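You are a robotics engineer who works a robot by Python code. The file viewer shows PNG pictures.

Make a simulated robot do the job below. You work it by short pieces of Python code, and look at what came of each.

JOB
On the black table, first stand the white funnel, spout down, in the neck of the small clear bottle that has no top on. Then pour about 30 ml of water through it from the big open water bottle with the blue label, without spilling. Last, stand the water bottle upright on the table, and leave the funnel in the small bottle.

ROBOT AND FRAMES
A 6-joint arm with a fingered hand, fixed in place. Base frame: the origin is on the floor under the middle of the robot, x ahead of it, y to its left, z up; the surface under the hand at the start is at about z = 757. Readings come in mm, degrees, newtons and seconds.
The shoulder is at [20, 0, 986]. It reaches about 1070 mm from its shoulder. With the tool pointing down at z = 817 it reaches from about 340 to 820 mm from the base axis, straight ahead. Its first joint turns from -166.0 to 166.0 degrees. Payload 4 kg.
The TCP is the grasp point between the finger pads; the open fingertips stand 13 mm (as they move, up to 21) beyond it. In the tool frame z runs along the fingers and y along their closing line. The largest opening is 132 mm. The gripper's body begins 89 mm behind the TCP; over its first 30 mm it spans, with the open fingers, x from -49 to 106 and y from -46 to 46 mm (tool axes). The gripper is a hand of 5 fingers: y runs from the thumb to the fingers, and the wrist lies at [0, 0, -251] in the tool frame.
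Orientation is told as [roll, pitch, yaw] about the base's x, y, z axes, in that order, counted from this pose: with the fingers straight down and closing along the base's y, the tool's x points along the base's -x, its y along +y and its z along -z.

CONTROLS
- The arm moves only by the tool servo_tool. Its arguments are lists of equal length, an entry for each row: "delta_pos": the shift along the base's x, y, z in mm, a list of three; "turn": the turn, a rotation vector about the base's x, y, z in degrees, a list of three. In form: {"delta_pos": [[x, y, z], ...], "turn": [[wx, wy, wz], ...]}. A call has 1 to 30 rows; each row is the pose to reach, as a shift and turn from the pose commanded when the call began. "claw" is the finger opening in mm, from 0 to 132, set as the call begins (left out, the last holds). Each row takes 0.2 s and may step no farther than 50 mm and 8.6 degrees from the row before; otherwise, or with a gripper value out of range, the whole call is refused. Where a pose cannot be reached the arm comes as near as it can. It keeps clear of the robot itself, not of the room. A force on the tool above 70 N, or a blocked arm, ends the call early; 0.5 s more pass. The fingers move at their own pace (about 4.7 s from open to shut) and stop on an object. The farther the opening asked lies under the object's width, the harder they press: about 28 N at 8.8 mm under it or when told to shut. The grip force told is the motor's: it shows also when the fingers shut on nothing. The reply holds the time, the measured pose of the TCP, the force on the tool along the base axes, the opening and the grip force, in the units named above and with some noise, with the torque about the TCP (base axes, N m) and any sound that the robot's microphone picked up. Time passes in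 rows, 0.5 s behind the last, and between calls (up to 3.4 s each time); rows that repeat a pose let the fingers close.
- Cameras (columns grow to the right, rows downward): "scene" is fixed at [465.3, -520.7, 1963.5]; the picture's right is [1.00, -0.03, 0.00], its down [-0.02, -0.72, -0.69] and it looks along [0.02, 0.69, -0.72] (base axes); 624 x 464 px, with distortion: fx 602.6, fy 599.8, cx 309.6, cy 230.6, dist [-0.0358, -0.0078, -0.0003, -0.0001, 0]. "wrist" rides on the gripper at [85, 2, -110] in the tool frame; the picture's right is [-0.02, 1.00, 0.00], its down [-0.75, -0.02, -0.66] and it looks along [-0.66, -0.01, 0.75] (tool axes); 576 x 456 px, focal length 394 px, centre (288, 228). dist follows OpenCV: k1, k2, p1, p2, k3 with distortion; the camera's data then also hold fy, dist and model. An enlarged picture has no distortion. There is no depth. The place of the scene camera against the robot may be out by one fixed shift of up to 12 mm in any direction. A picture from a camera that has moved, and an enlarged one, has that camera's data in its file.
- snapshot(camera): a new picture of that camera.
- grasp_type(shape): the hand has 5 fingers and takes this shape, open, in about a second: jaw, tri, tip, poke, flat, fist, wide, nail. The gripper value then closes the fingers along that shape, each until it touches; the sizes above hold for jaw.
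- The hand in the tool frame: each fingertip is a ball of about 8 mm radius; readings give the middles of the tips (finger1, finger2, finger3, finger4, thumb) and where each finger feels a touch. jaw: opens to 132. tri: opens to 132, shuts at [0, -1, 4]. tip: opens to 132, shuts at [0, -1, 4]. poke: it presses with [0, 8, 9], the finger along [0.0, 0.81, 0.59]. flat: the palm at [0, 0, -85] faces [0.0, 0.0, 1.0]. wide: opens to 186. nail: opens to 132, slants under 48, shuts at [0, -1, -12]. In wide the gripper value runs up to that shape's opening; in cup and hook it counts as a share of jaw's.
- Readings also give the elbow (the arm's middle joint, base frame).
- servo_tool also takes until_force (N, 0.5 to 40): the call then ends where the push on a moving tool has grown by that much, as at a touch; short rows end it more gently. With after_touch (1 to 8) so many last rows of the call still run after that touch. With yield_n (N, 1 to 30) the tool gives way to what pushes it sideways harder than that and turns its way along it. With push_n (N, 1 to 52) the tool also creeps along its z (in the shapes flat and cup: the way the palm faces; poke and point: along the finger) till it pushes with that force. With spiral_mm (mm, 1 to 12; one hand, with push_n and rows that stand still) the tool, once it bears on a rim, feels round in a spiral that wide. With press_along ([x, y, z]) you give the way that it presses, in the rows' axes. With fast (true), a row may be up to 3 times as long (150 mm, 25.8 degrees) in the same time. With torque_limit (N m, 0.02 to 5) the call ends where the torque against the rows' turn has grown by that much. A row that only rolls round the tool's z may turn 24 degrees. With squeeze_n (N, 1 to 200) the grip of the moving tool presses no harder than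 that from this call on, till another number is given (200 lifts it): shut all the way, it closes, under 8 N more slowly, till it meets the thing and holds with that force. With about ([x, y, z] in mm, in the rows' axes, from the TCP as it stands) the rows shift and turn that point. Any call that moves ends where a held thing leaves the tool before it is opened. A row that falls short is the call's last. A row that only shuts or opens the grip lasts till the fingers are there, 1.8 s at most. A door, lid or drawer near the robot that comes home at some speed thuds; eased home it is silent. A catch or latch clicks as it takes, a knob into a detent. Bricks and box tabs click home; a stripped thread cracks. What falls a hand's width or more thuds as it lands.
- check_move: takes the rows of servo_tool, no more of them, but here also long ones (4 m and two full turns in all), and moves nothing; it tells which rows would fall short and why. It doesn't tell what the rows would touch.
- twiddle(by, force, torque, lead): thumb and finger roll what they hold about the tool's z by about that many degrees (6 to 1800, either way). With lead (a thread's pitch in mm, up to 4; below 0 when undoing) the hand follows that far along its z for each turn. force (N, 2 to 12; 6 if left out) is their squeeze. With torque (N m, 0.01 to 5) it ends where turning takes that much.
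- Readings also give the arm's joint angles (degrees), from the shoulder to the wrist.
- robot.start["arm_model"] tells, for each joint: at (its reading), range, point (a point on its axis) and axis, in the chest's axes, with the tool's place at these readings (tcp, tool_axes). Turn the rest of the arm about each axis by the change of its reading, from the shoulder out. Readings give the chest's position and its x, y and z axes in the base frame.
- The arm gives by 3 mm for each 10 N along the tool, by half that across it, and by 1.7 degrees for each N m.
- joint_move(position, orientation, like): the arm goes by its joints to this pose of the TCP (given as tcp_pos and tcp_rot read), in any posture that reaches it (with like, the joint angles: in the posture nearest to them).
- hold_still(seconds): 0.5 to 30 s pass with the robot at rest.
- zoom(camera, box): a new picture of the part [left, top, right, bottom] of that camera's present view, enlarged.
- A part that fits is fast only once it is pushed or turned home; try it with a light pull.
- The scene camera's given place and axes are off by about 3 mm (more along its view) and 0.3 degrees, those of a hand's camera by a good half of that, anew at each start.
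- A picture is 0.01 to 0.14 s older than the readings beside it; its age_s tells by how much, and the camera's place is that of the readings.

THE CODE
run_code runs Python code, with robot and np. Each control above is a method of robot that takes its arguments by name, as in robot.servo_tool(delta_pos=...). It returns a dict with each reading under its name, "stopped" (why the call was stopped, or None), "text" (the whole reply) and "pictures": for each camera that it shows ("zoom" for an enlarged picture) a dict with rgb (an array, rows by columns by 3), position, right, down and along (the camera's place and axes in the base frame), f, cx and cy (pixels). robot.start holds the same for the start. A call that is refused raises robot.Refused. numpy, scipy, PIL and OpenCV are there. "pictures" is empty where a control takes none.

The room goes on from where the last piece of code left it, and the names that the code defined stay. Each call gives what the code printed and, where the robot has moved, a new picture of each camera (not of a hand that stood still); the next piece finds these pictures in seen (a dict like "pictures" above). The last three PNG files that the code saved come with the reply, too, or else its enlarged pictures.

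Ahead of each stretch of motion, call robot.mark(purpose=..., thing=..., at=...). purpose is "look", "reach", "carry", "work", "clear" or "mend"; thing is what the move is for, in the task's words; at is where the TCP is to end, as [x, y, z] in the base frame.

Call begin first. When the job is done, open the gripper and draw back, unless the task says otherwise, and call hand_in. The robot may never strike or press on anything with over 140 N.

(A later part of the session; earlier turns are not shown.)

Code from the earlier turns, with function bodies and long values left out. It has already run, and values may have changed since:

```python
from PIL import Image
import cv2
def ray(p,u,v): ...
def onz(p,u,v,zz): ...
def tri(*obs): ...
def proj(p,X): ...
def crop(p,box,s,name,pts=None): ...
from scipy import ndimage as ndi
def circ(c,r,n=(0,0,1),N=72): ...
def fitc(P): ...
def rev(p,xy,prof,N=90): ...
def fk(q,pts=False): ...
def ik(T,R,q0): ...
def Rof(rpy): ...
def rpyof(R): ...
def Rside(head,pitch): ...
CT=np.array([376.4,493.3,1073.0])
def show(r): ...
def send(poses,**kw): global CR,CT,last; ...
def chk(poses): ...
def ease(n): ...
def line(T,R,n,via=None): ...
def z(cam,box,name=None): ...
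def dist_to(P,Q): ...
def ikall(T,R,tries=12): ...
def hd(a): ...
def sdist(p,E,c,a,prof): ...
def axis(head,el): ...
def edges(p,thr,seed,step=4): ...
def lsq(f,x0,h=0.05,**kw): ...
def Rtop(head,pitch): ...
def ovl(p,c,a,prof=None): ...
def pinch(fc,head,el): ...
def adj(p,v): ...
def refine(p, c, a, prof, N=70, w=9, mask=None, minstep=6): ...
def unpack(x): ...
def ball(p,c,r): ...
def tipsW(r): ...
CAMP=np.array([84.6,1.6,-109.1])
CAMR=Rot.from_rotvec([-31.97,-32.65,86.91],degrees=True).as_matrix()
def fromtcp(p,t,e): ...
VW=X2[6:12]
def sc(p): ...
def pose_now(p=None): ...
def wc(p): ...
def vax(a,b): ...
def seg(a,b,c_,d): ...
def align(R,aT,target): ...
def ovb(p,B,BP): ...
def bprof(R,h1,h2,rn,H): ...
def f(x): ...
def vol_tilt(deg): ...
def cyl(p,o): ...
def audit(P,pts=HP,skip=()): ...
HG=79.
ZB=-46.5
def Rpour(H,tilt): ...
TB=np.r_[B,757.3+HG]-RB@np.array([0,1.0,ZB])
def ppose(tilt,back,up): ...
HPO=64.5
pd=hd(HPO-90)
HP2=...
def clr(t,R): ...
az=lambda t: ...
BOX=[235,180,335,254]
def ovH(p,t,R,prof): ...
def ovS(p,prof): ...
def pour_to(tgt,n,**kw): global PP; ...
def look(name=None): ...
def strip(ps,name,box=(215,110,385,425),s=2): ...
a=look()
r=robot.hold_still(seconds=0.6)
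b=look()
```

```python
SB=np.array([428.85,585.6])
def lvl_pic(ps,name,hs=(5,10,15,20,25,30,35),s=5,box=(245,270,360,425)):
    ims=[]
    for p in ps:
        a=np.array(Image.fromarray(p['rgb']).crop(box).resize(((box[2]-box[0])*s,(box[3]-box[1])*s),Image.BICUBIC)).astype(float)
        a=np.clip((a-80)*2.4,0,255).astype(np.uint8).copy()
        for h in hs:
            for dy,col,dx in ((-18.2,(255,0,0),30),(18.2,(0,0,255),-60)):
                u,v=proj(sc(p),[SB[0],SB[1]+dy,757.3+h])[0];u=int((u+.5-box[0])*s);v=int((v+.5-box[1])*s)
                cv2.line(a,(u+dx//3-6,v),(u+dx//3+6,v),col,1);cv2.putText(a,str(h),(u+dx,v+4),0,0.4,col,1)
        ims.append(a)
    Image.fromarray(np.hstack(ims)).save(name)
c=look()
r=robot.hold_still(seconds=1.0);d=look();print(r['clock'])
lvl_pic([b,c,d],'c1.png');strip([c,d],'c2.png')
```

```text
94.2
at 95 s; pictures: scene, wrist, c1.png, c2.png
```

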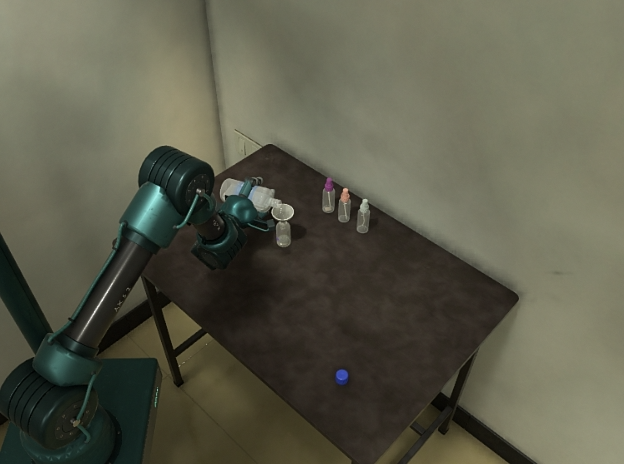

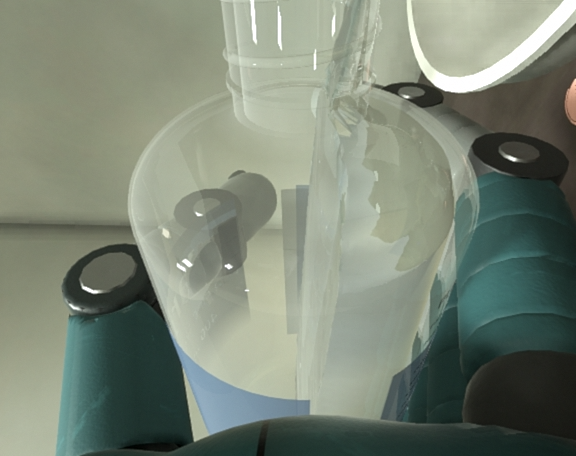

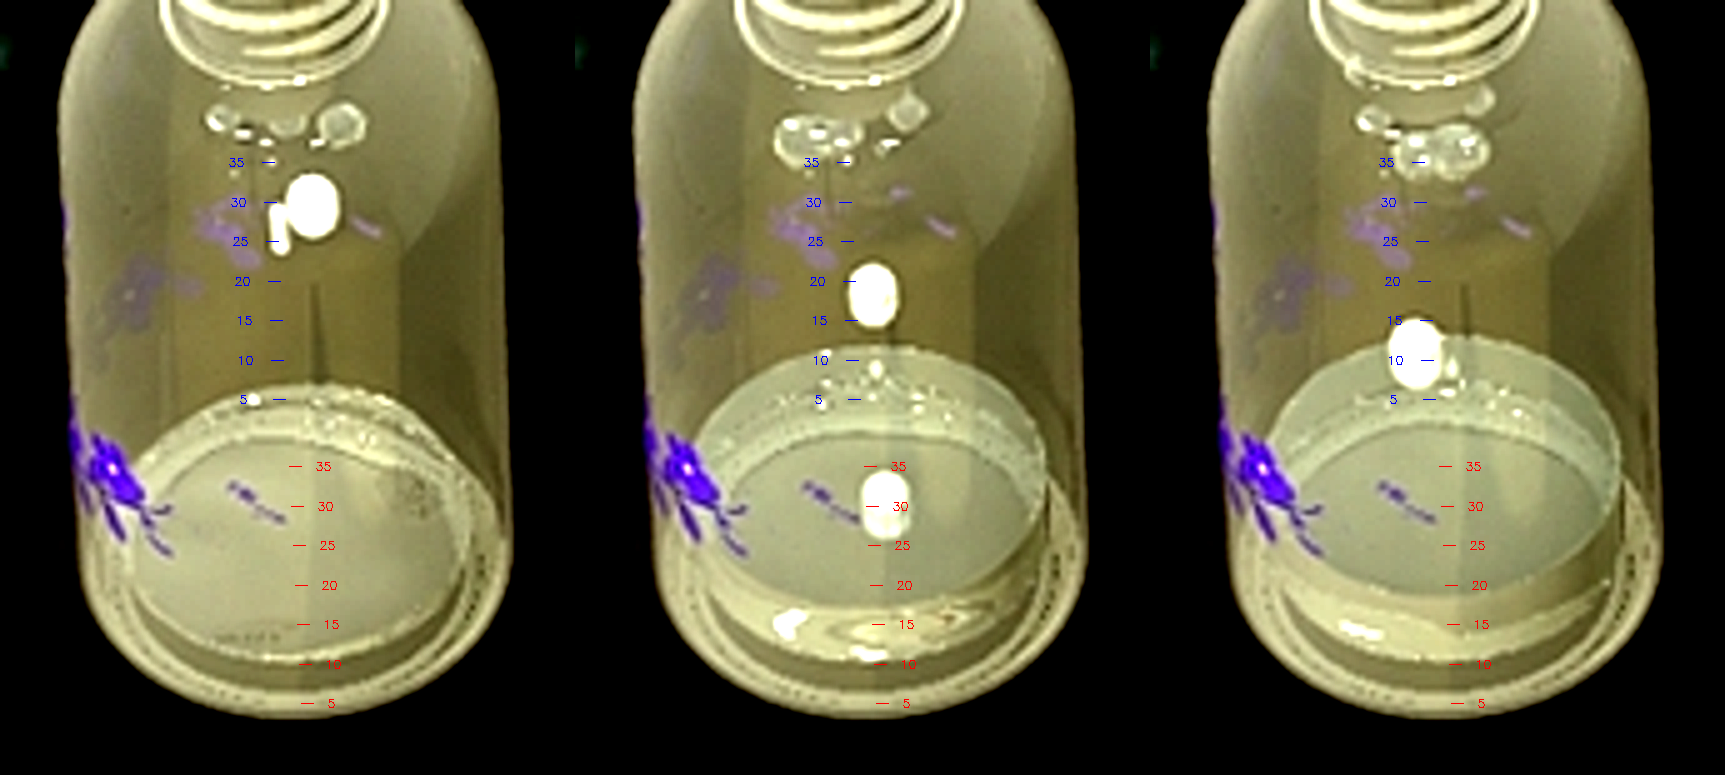

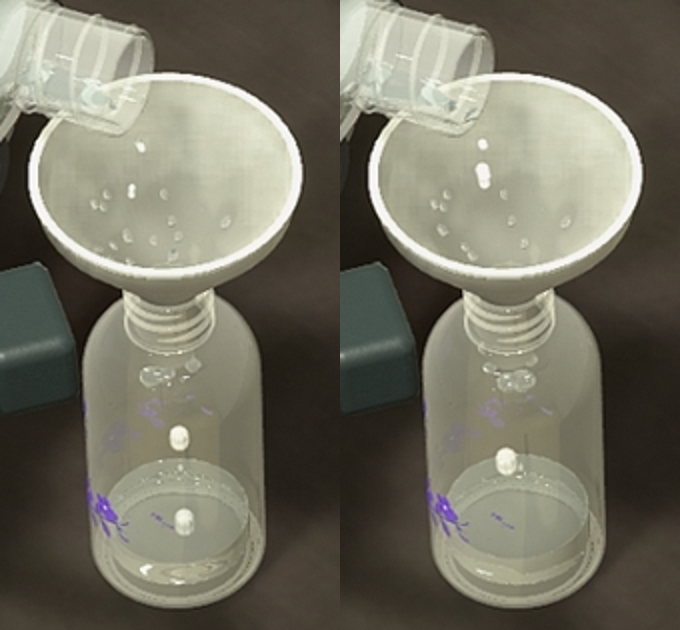

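```python
import os
print(sorted(os.listdir('.'))[-70:])
e=look();r=robot.hold_still(seconds=6.0);print(r['clock'],r['mean force'],r['torque']);g_=look()
lvl_pic([e,g_],'c1.png',s=6)
```

```text
['.link', '.mark', '.new', '.shown', 'c1.png', 'c2.png', 'c3.png', 'now.json', 'pics', 'printed.txt', 'wb.png', 'wf.png', 'ws.png', 'za.png', 'zb.png', 'zf.png', 'zh.png', 'zs.png']
103.3 [0.01, -0.07, -2.02] [0.06, -0.1, 0.0]
at 103 s; pictures: scene, wrist, c1.png
```

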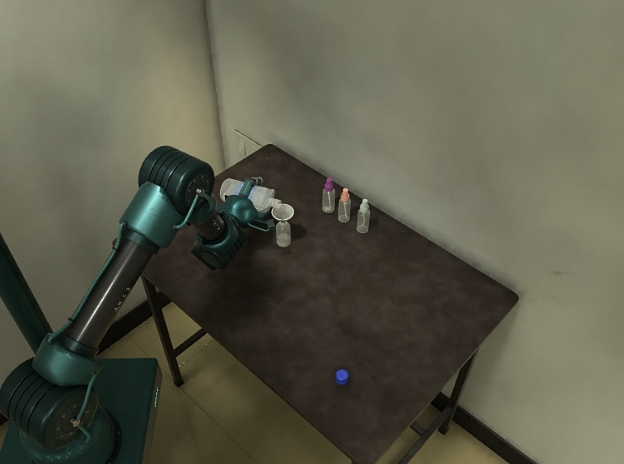

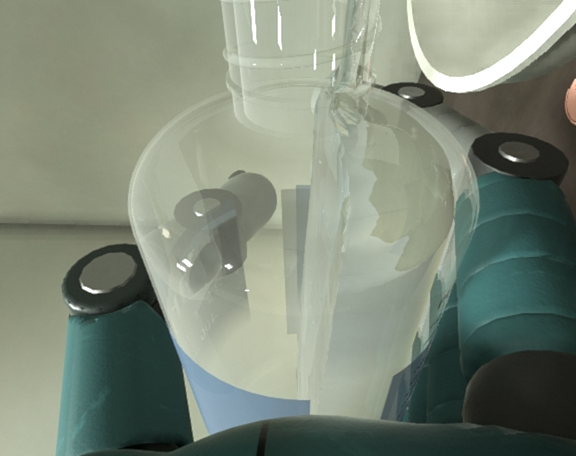

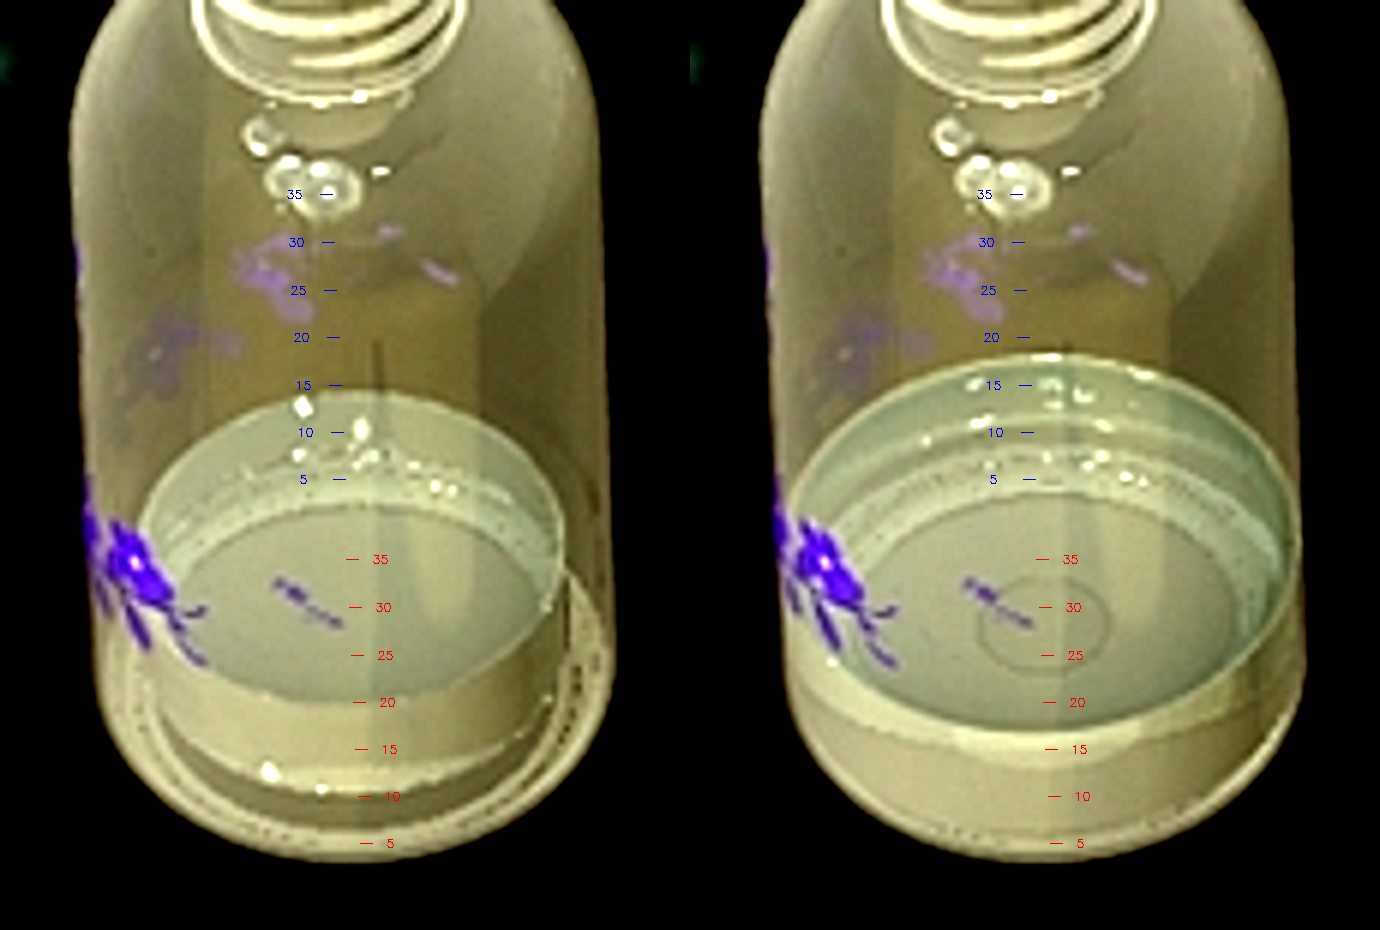

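```python
print(sorted(os.listdir('pics'))[-75:])
```

```text
['104_scene.png', '104_wrist.json', '104_wrist.png', '107_scene.json', '107_scene.png', '107_wrist.json', '107_wrist.png', '109_scene.json', '109_scene.png', '109_wrist.json', '109_wrist.png', '111_scene.json', '111_scene.png', '111_wrist.json', '111_wrist.png', '114_zoom.json', '114_zoom.png', '115_scene.json', '115_scene.png', '115_wrist.json', '115_wrist.png', '116_zoom.json', '116_zoom.png', '118_zoom.json', '118_zoom.png', '119_scene.json', '119_scene.png', '119_wrist.json', '119_wrist.png', '122_zoom.json', '122_zoom.png', '123_scene.json', '123_scene.png', '123_wrist.json', '123_wrist.png', '125_zoom.json', '125_zoom.png', '127_zoom.json', '127_zoom.png', '128_scene.json', '128_scene.png', '128_wrist.json', '128_wrist.png', '130_zoom.json', '130_zoom.png', '132_zoom.json', '132_zoom.png', '133_scene.json', '133_scene.png', '133_wrist.json', '133_wrist.png', '135_zoom.json', '135_zoom.png', '137_zoom.json', '137_zoom.png', '138_scene.json', '138_scene.png', '138_wrist.json', '138_wrist.png', '139_zoom.json', '139_zoom.png', '141_zoom.json', '141_zoom.png', '142_scene.json', '142_scene.png', '142_wrist.json', '142_wrist.png', '143_zoom.json', '143_zoom.png', '145_zoom.json', '145_zoom.png', '146_scene.json', '146_scene.png', '146_wrist.json', '146_wrist.png']
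at 103 s; pictures: none, as the robot has not moved
```

```python
def load(n):
    p=dict(seen['wrist']);p['rgb']=np.array(Image.open(f'pics/{n}_wrist.png').convert('RGB'));return p
def toolcam(p):
    q=dict(p);q['position']=CAMP.copy();q['right'],q['down'],q['along']=CAMR.T;return adj(q,VW)
WT=toolcam(seen['wrist'])
ims=[]
for n_ in (123,128,133,138,146):
    a=load(n_)['rgb'][0:430,260:400].astype(float)
    a=cv2.resize(a,None,fx=2.6,fy=2.6,interpolation=cv2.INTER_CUBIC);a=np.clip((a-150)*4+128,0,255).astype(np.uint8).copy()
    for u in range(270,400,20): cv2.putText(a,str(u),(int((u-260+.5)*2.6)-12,1110),0,0.4,(255,0,0),1);cv2.line(a,(int((u-260+.5)*2.6),1080),(int((u-260+.5)*2.6),1095),(255,0,0),1)
    ims.append(a)
Image.fromarray(np.hstack(ims)).save('c1.png')
```

```text
at 103 s; pictures: c1.png
```

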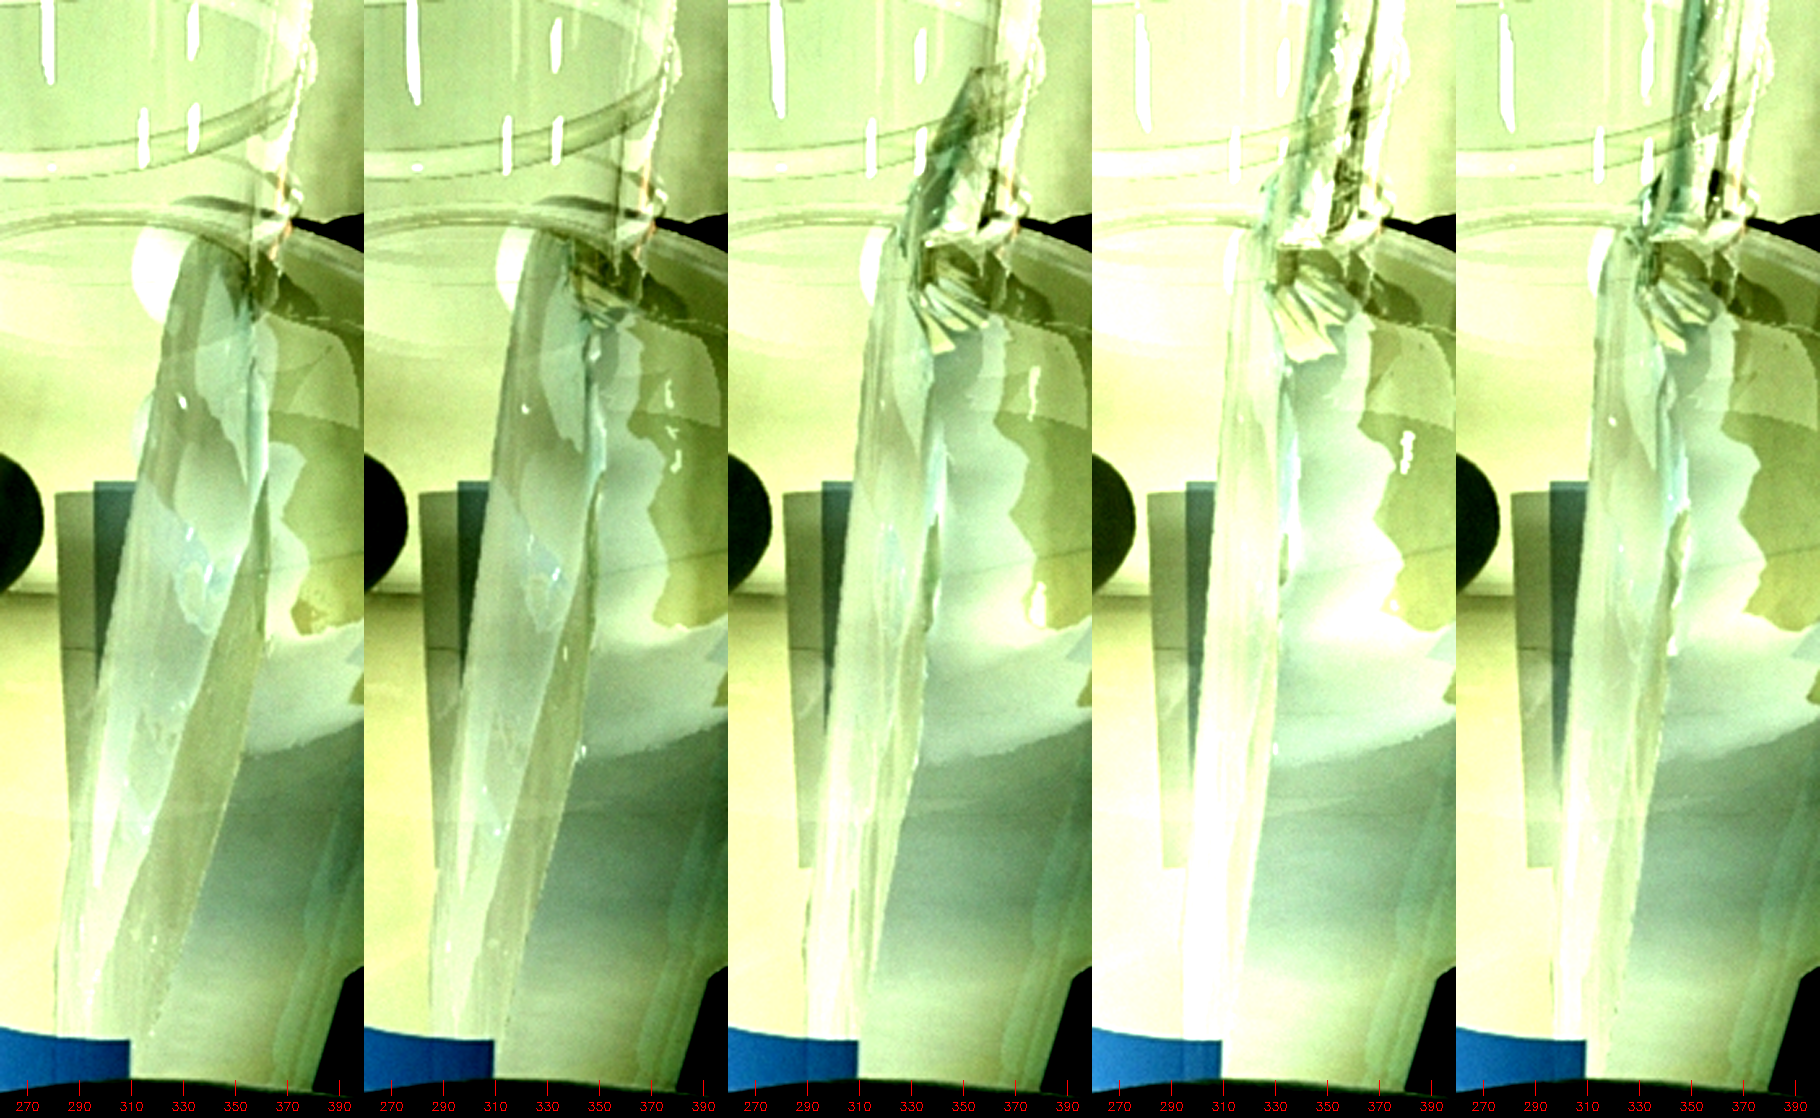

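```python
WA=[]
for i in range(3):
    r=robot.hold_still(seconds=20);WA.append(r['mean force']);print(r['clock'],r['mean force'],r['tcp_rot'])
hA=look();lvl_pic([hA],'c1.png',s=6)
wA=z('wrist',[200,0,500,240],'c2.png');WAp=robot.snapshot(camera='wrist')['pictures']['wrist']
```

```text
123.3 [0.01, -0.01, -2.08] [-89.9, 2.9, 154.3]
143.3 [-0.03, -0.01, -1.94] [-89.9, 2.9, 154.3]
163.3 [0.01, 0.01, -2.06] [-89.9, 2.9, 154.3]
at 163 s; pictures: scene, wrist, c1.png, c2.png
```

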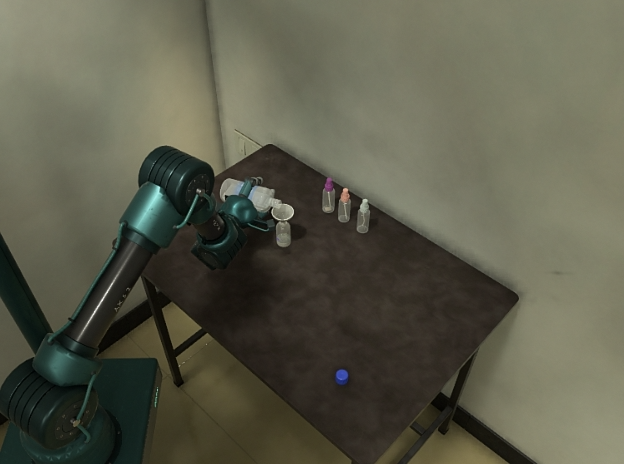

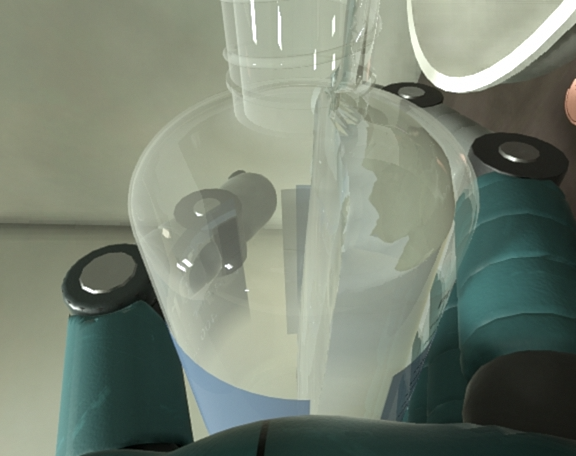

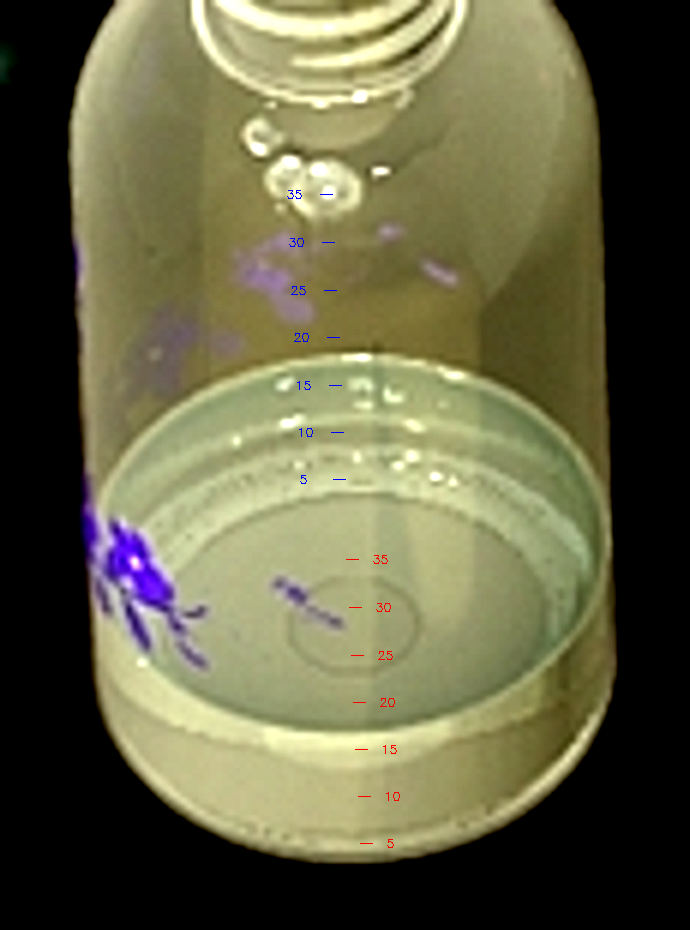

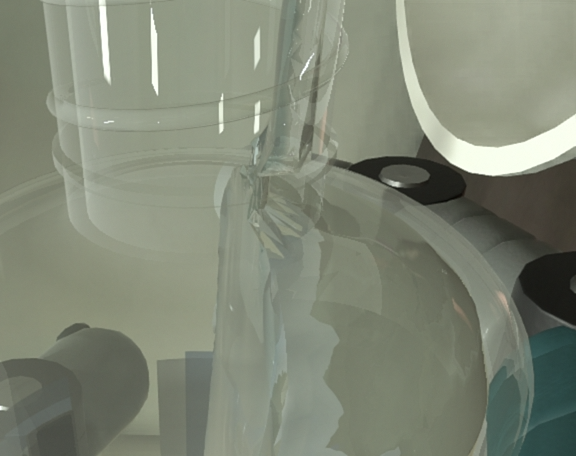

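```python
robot.mark(purpose='work',thing='big open water bottle with the blue label',at=ppose(88.2,6.5,10)[0].tolist())
r=pour_to([88.2,6.5,10],2);L=[look()];ts_=[r['clock']]
for i in range(3):
    r=robot.hold_still(seconds=1.5);L.append(look());ts_.append(r['clock'])
print(ts_,r['tcp_rot']);lvl_pic(L,'c1.png',s=4,hs=range(15,50,5));strip(L,'c2.png')
```

```text
clear 8.2 t 164.1 [-89.9, 1.9, 154.2] [-0.6, -0.3, -2.1] None
[164.1, 166.1, 168.1, 169.6] [-89.9, 1.9, 154.2]
at 170 s; pictures: scene, wrist, c1.png, c2.png
```

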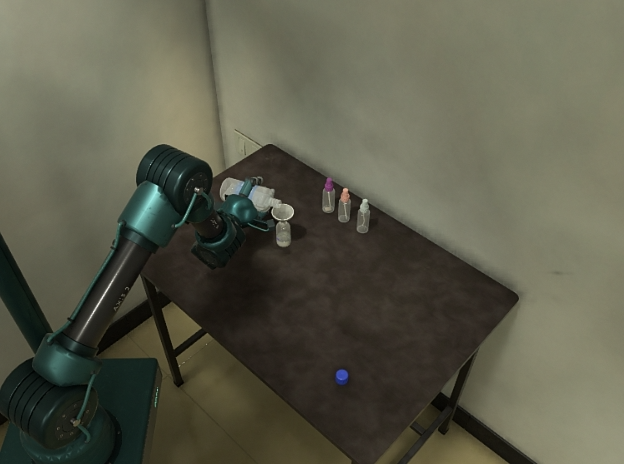

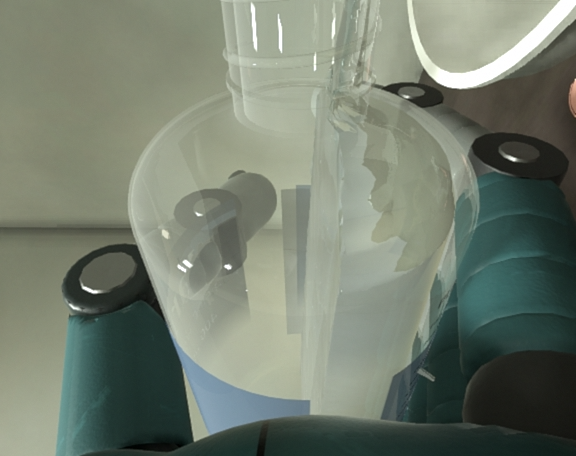

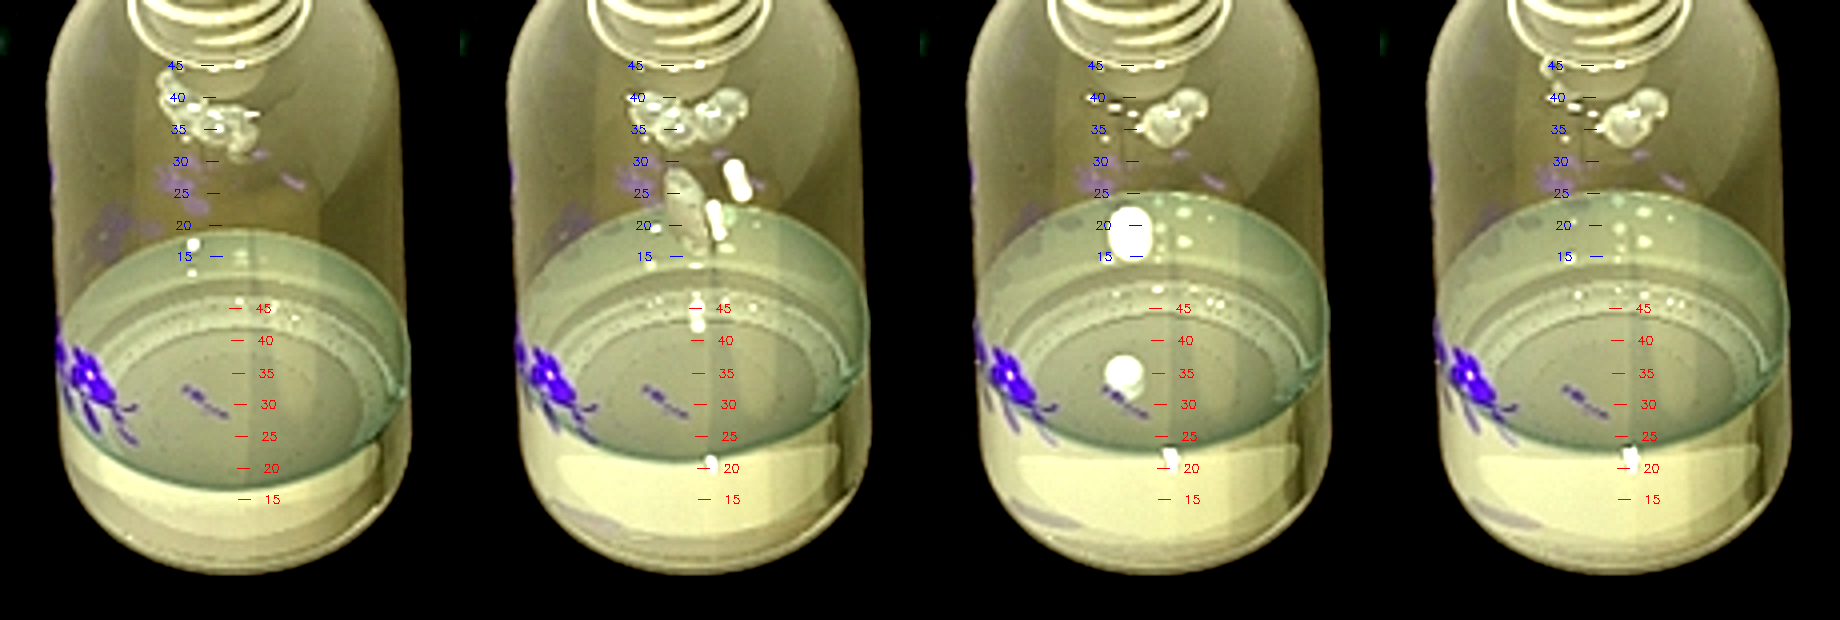

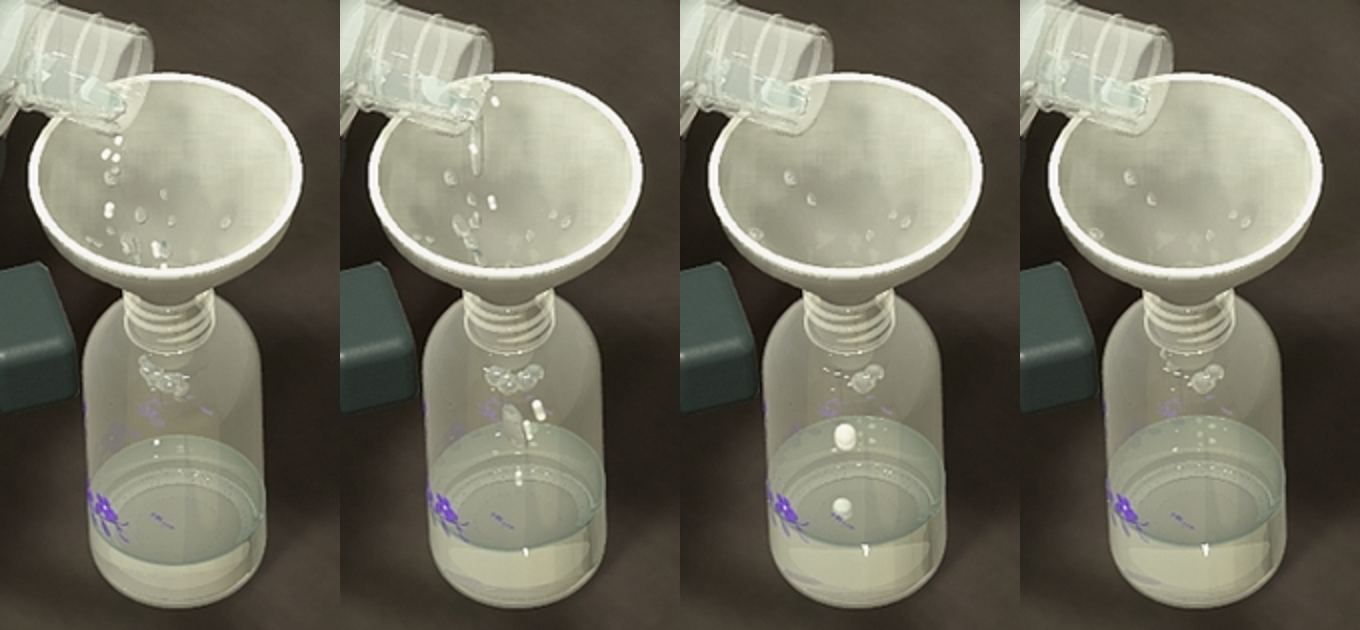

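```python
WBp=robot.snapshot(camera='wrist')['pictures']['wrist']
z('wrist',[370,320,480,410],'c2.png')
def planecurve(tilt,y0,r_,side,hs=np.linspace(8,118,60),yc=1.4,zc=ZB):
    y=y0+(hs-68.5)*np.tan(np.radians(90-tilt))
    return proj(WT,np.c_[hs-HG,yc+y,zc+side*np.sqrt(r_**2-y**2)])
ims=[]
SEQ=[(load(123),82.7),(load(128),84.6),(load(133),85.9),(WAp,87.1),(WBp,88.1)]
for p,tl_ in SEQ:
    a=p['rgb'][100:430,270:370].astype(float).mean(2)
    a=cv2.resize(a,None,fx=3.6,fy=3.6,interpolation=cv2.INTER_CUBIC);a=a-ndi.gaussian_filter(a,25);a=np.clip(a*7+128,0,255).astype(np.uint8);a=np.dstack([a]*3).copy()
    for side in (1,-1):
        for y0,col in ((0,(255,0,0)),(2,(0,0,255))):
            for u,v in planecurve(tl_,y0,28,side): cv2.circle(a,(int((u-270+.5)*3.6),int((v-100+.5)*3.6)),1,col,-1)
    ims.append(a)
Image.fromarray(np.hstack(ims)).save('c1.png')
```

```text
at 170 s; pictures: c2.png, c1.png
```

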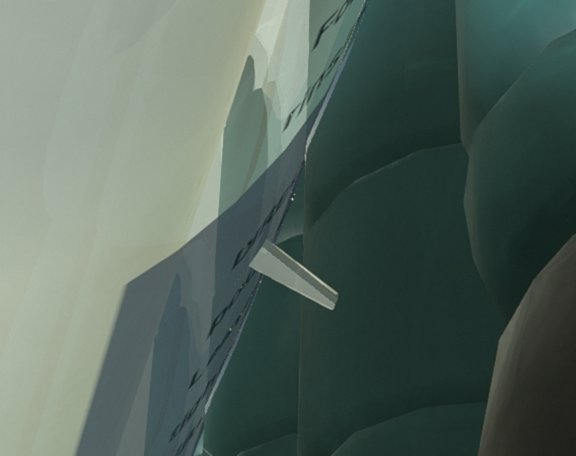

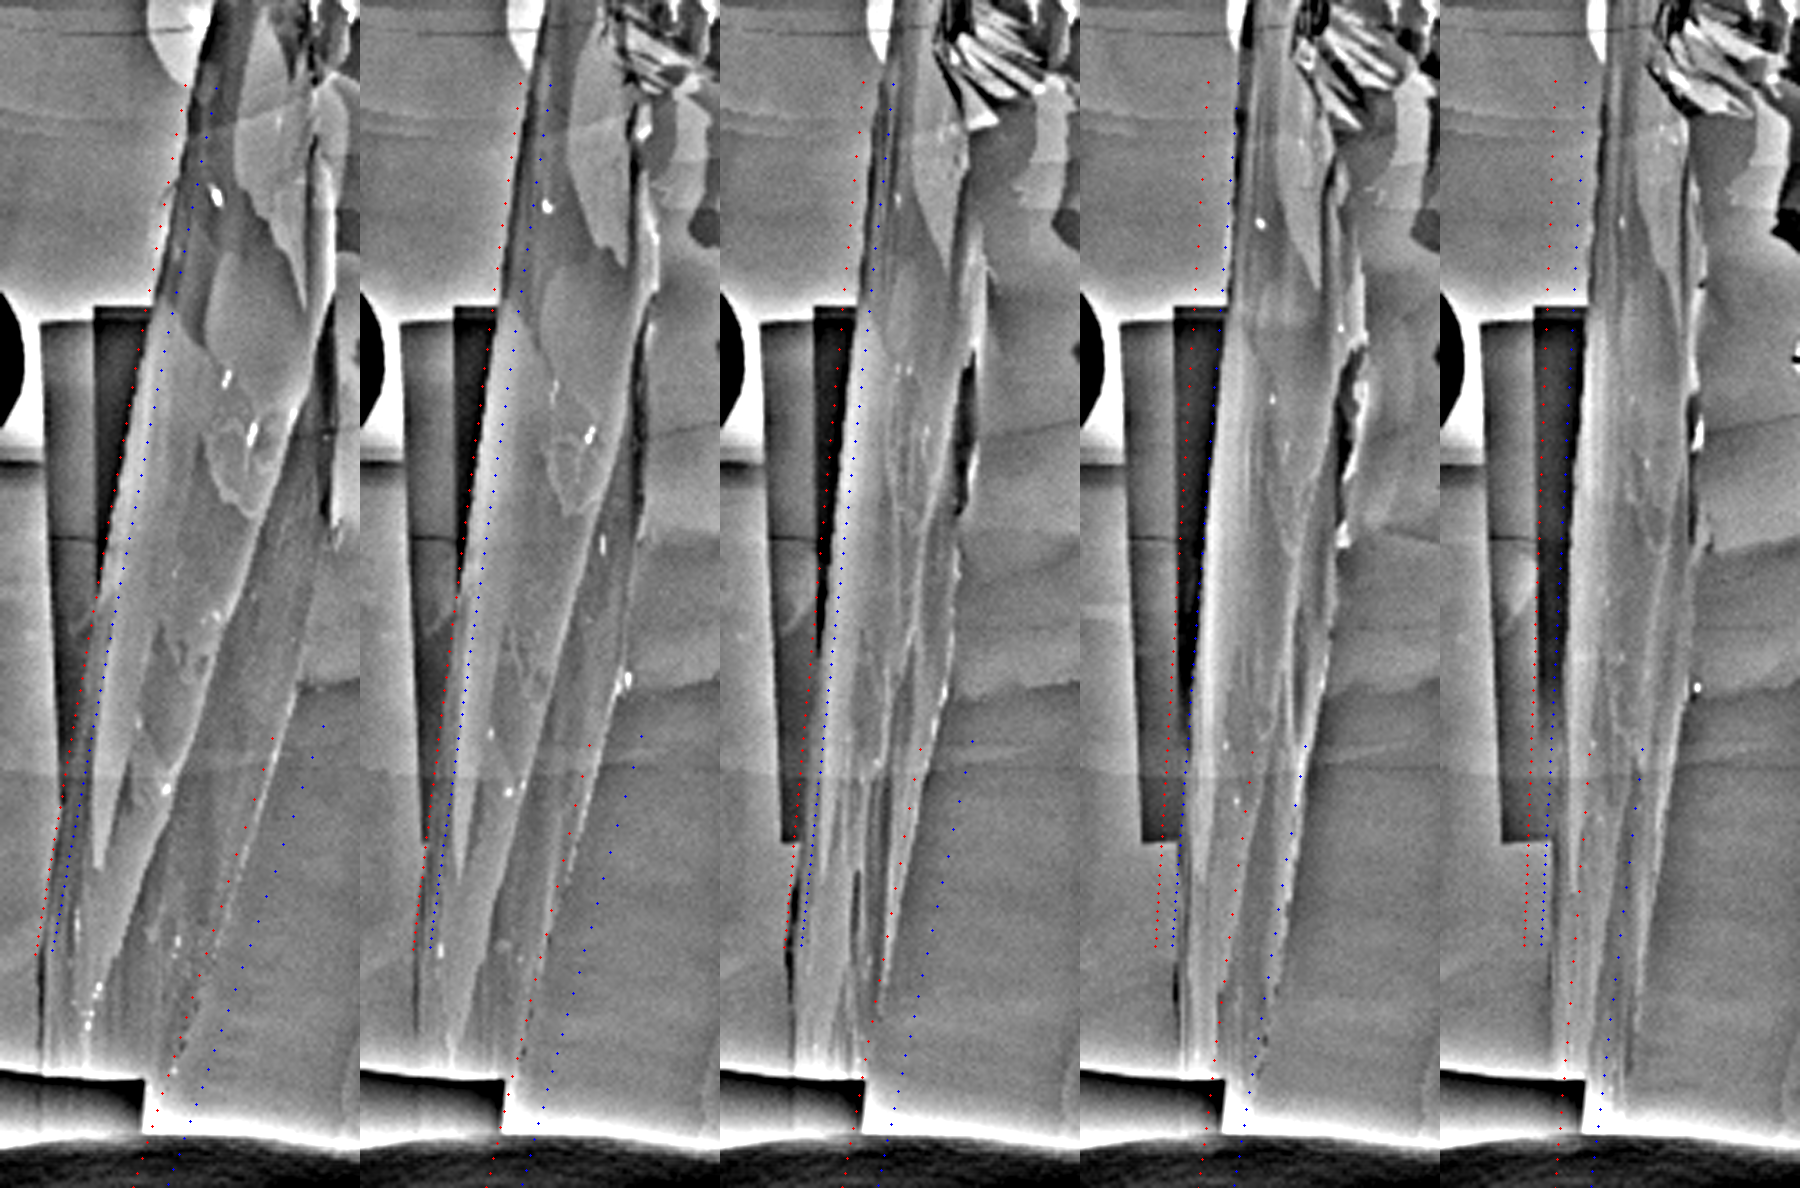

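```python
r=pour_to([88.75,6.5,10],2);L=[look()];ts_=[r['clock']]
for i in range(2):
    r=robot.hold_still(seconds=1.5);L.append(look());ts_.append(r['clock'])
print(ts_,r['tcp_rot']);lvl_pic(L,'c1.png',s=4,hs=range(15,50,5));strip(L,'c2.png')
```

```text
clear 8.4 t 170.4 [-89.7, 1.4, 154.3] [-0.1, -1.1, -2.4] None
[170.4, 172.3, 174.3] [-89.7, 1.4, 154.3]
at 175 s; pictures: scene, wrist, c1.png, c2.png
```

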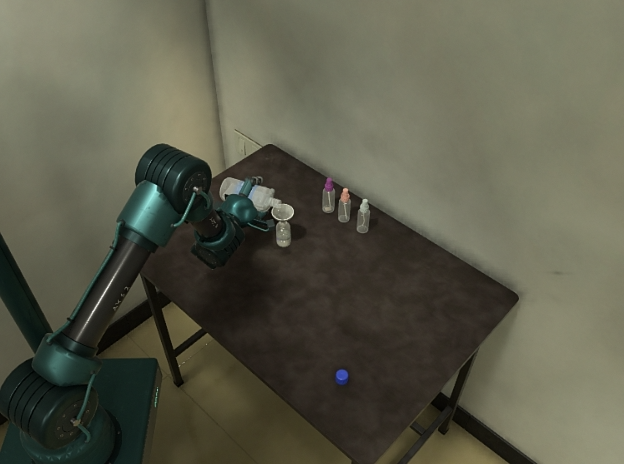

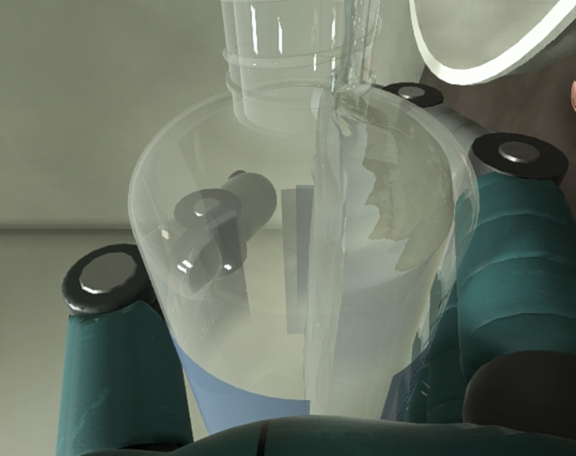

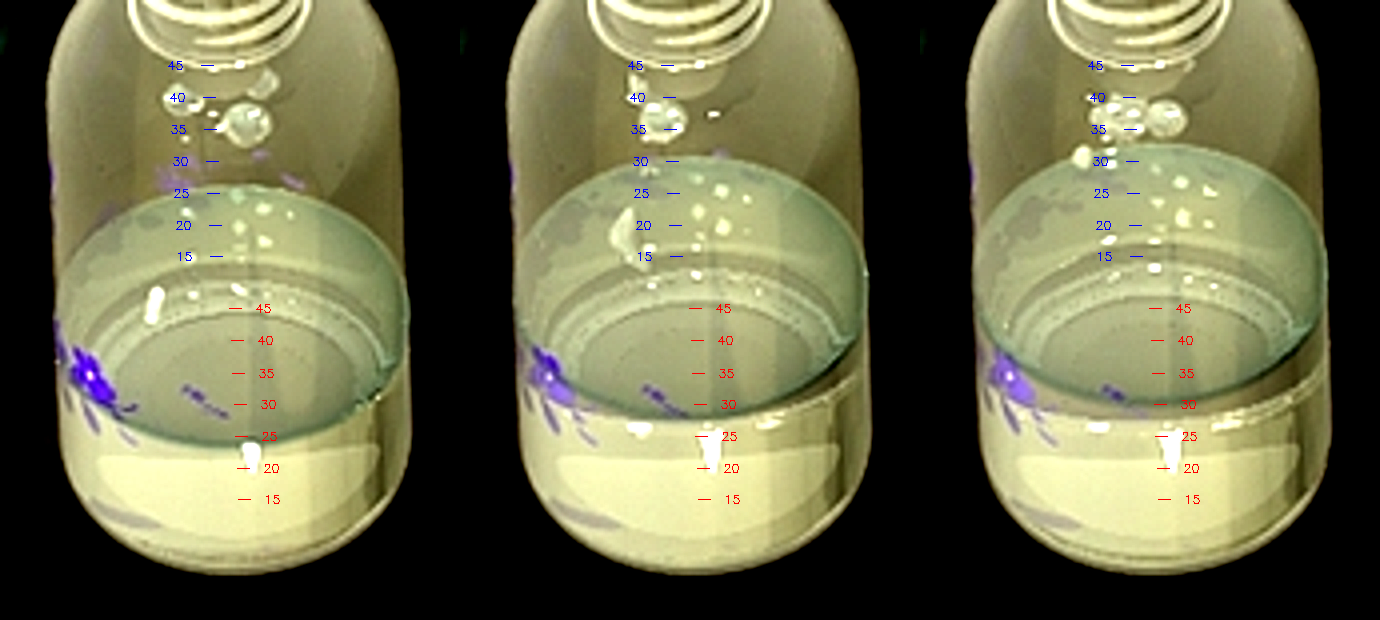

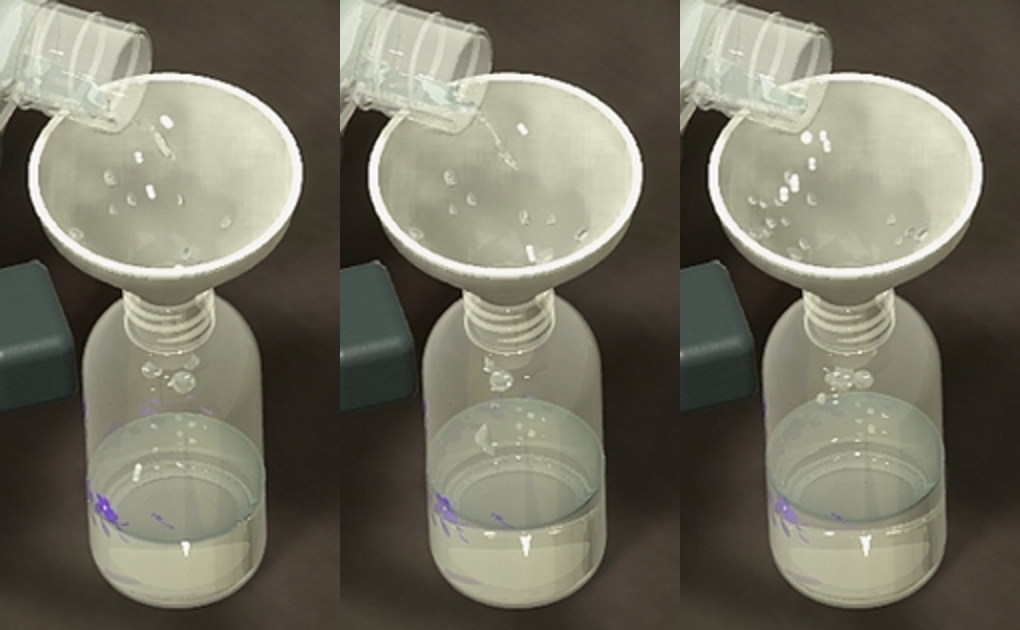

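```python
robot.mark(purpose='work',thing='big open water bottle with the blue label',at=ppose(78,11,19)[0].tolist())
r=pour_to([78,11,19],7);a=look()
lvl_pic([a],'c1.png',s=5,hs=range(15,50,5));strip([a],'c2.png')
```

```text
clear 8.7 t 177.0 [-90.1, 12.1, 154.6] [-0.7, 0.3, -2.0] None
at 177 s; pictures: scene, wrist, c1.png, c2.png
```

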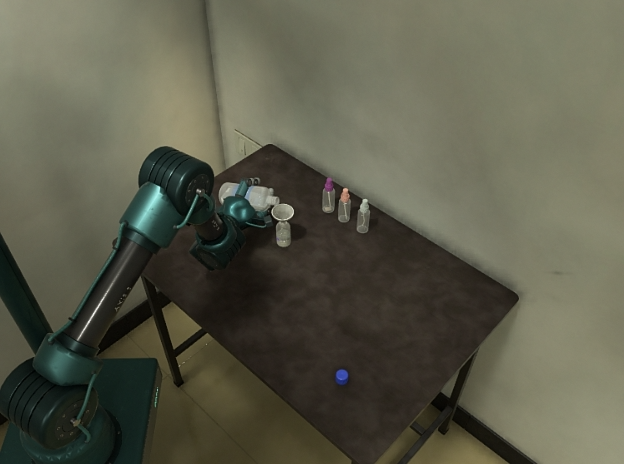

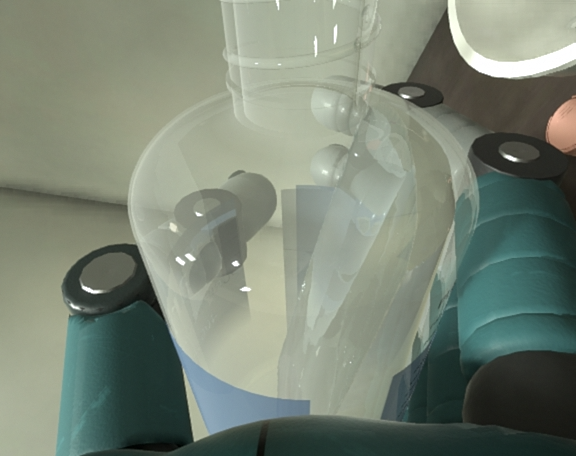

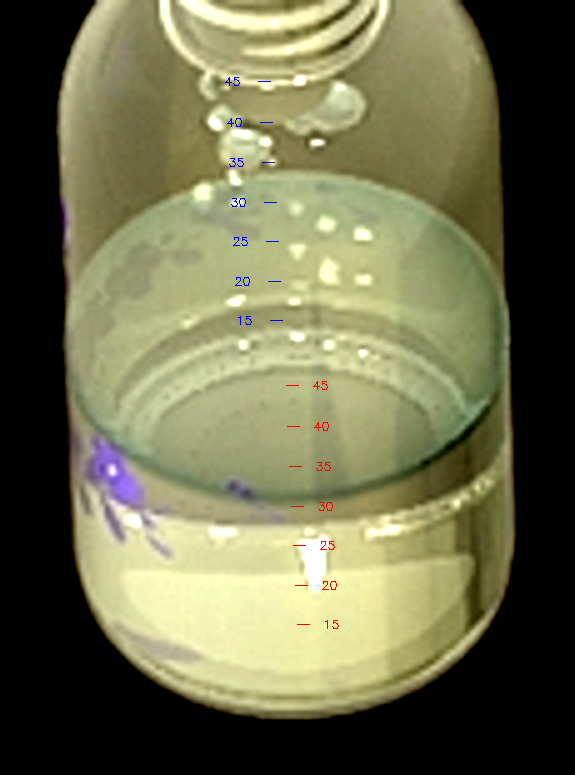

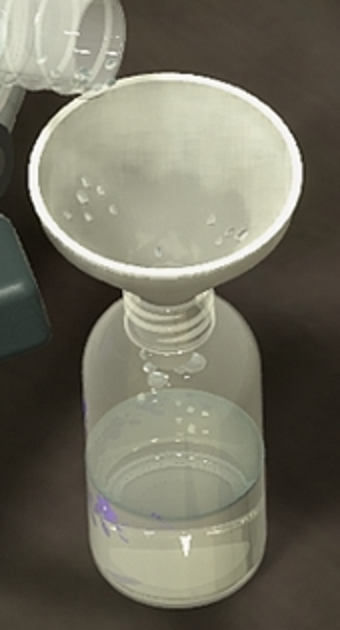

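```python
n=30;TE=TB+[0,0,14]
ctrl=[CT,CT-60*pd+[0,0,45],np.array([310,698,1010.]),np.array([480,620,1035.]),np.array([740,505,1010.]),TE+[0,0,70],TE];TT_=[]
for s_ in ease(n):
    Z=list(ctrl)
    while len(Z)>1: Z=[a*(1-s_)+b*s_ for a,b in zip(Z,Z[1:])]
    TT_.append(Z[0])
k=np.clip(np.arange(1,n+1)/21,0,1);tl=78*(1-k*k*(3-2*k))
P=[(t,Rpour(az(t)+(HPO-az(CT))*(1-s_)+(35-az(TE))*s_,a)) for t,a,s_ in zip(TT_,tl,ease(n))]
cl=[float(clr(*p)) for p in P];print(cl);audit(P,HP2,skip=('water',));c=chk(P);print(c,max(np.linalg.norm(np.diff(np.array(TT_),axis=0),axis=1)))
if min(cl)>9 and min(cl[4:])>14 and c.startswith('every row'):
    robot.mark(purpose='carry',thing='big open water bottle with the blue label',at=TB.tolist())
    r=send(P);show(r)
```

```text
[10.8, 12.9, 16.1, 19.9, 24.1, 31.0, 40.2, 50.9, 62.9, 56.9, 46.4, 46.3, 34.0, 37.5, 46.5, 58.6, 91.6, 122.6, 143.6, 163.4, 172.9, 178.6, 183.1, 186.3, 188.4, 189.8, 190.5, 190.7, 190.7, 190.7]
{'funnel': 11, 's1': 123, 's2': 101, 's3': 76, 'blue': 146, 'pink': 94, 'table': 14} 
qmin [-60.  41.   0.  79. -43. -76.  86.] qmax [-32.  67.   0. 116.  -5. -55. 126.] maxstep 4.2
every row is in reach
fingertips at the last pose, as now bent (base frame): [[796.0, 497.0, 886.0], [796.0, 496.0, 863.0], [796.0, 496.0, 839.0], [796.0, 496.0, 816.0], [778.0, 520.0, 851.0]] 46.03169616764065
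clock: 183.5
tcp_pos: [784.4, 505.2, 851.7]
tcp_rot: [-146.7, 89.8, 68.6]
wrist_force: [-0.1, 0.4, -1.7]
torque: [0.05, -0.07, 0.0]
grip_width: 16.4
grasp_force: 13.6
shape: jaw
fingertips: [[35.6, 13.2, 3.5], [12.5, 14.1, 3.3], [-11.8, 13.8, 4.1], [-35.7, 14.2, 3.4], [-0.1, -15.6, 1.4]]
touch: [[34.7, 30.7, -56.0], [11.1, 30.4, -55.6], [-12.4, 31.1, -57.3], [-35.0, 30.9, -57.6], [-0.6, -24.9, -28.7]]
joint angles: [-32.1, 67.1, 0.0, 79.2, -5.5, -56.4, 85.6]
elbow: [389.7, 231.1, 1125.2]
joints allow a turn about the tool's z of: [80.0, -260.0]
chest position: [0.2, 0.1, 985.9]
chest axes: [[1.0, 0.0, 0.0], [0.0, 1.0, 0.0], [0.0, 0.0, 1.0]]
at 184 s; pictures: scene, wrist
```

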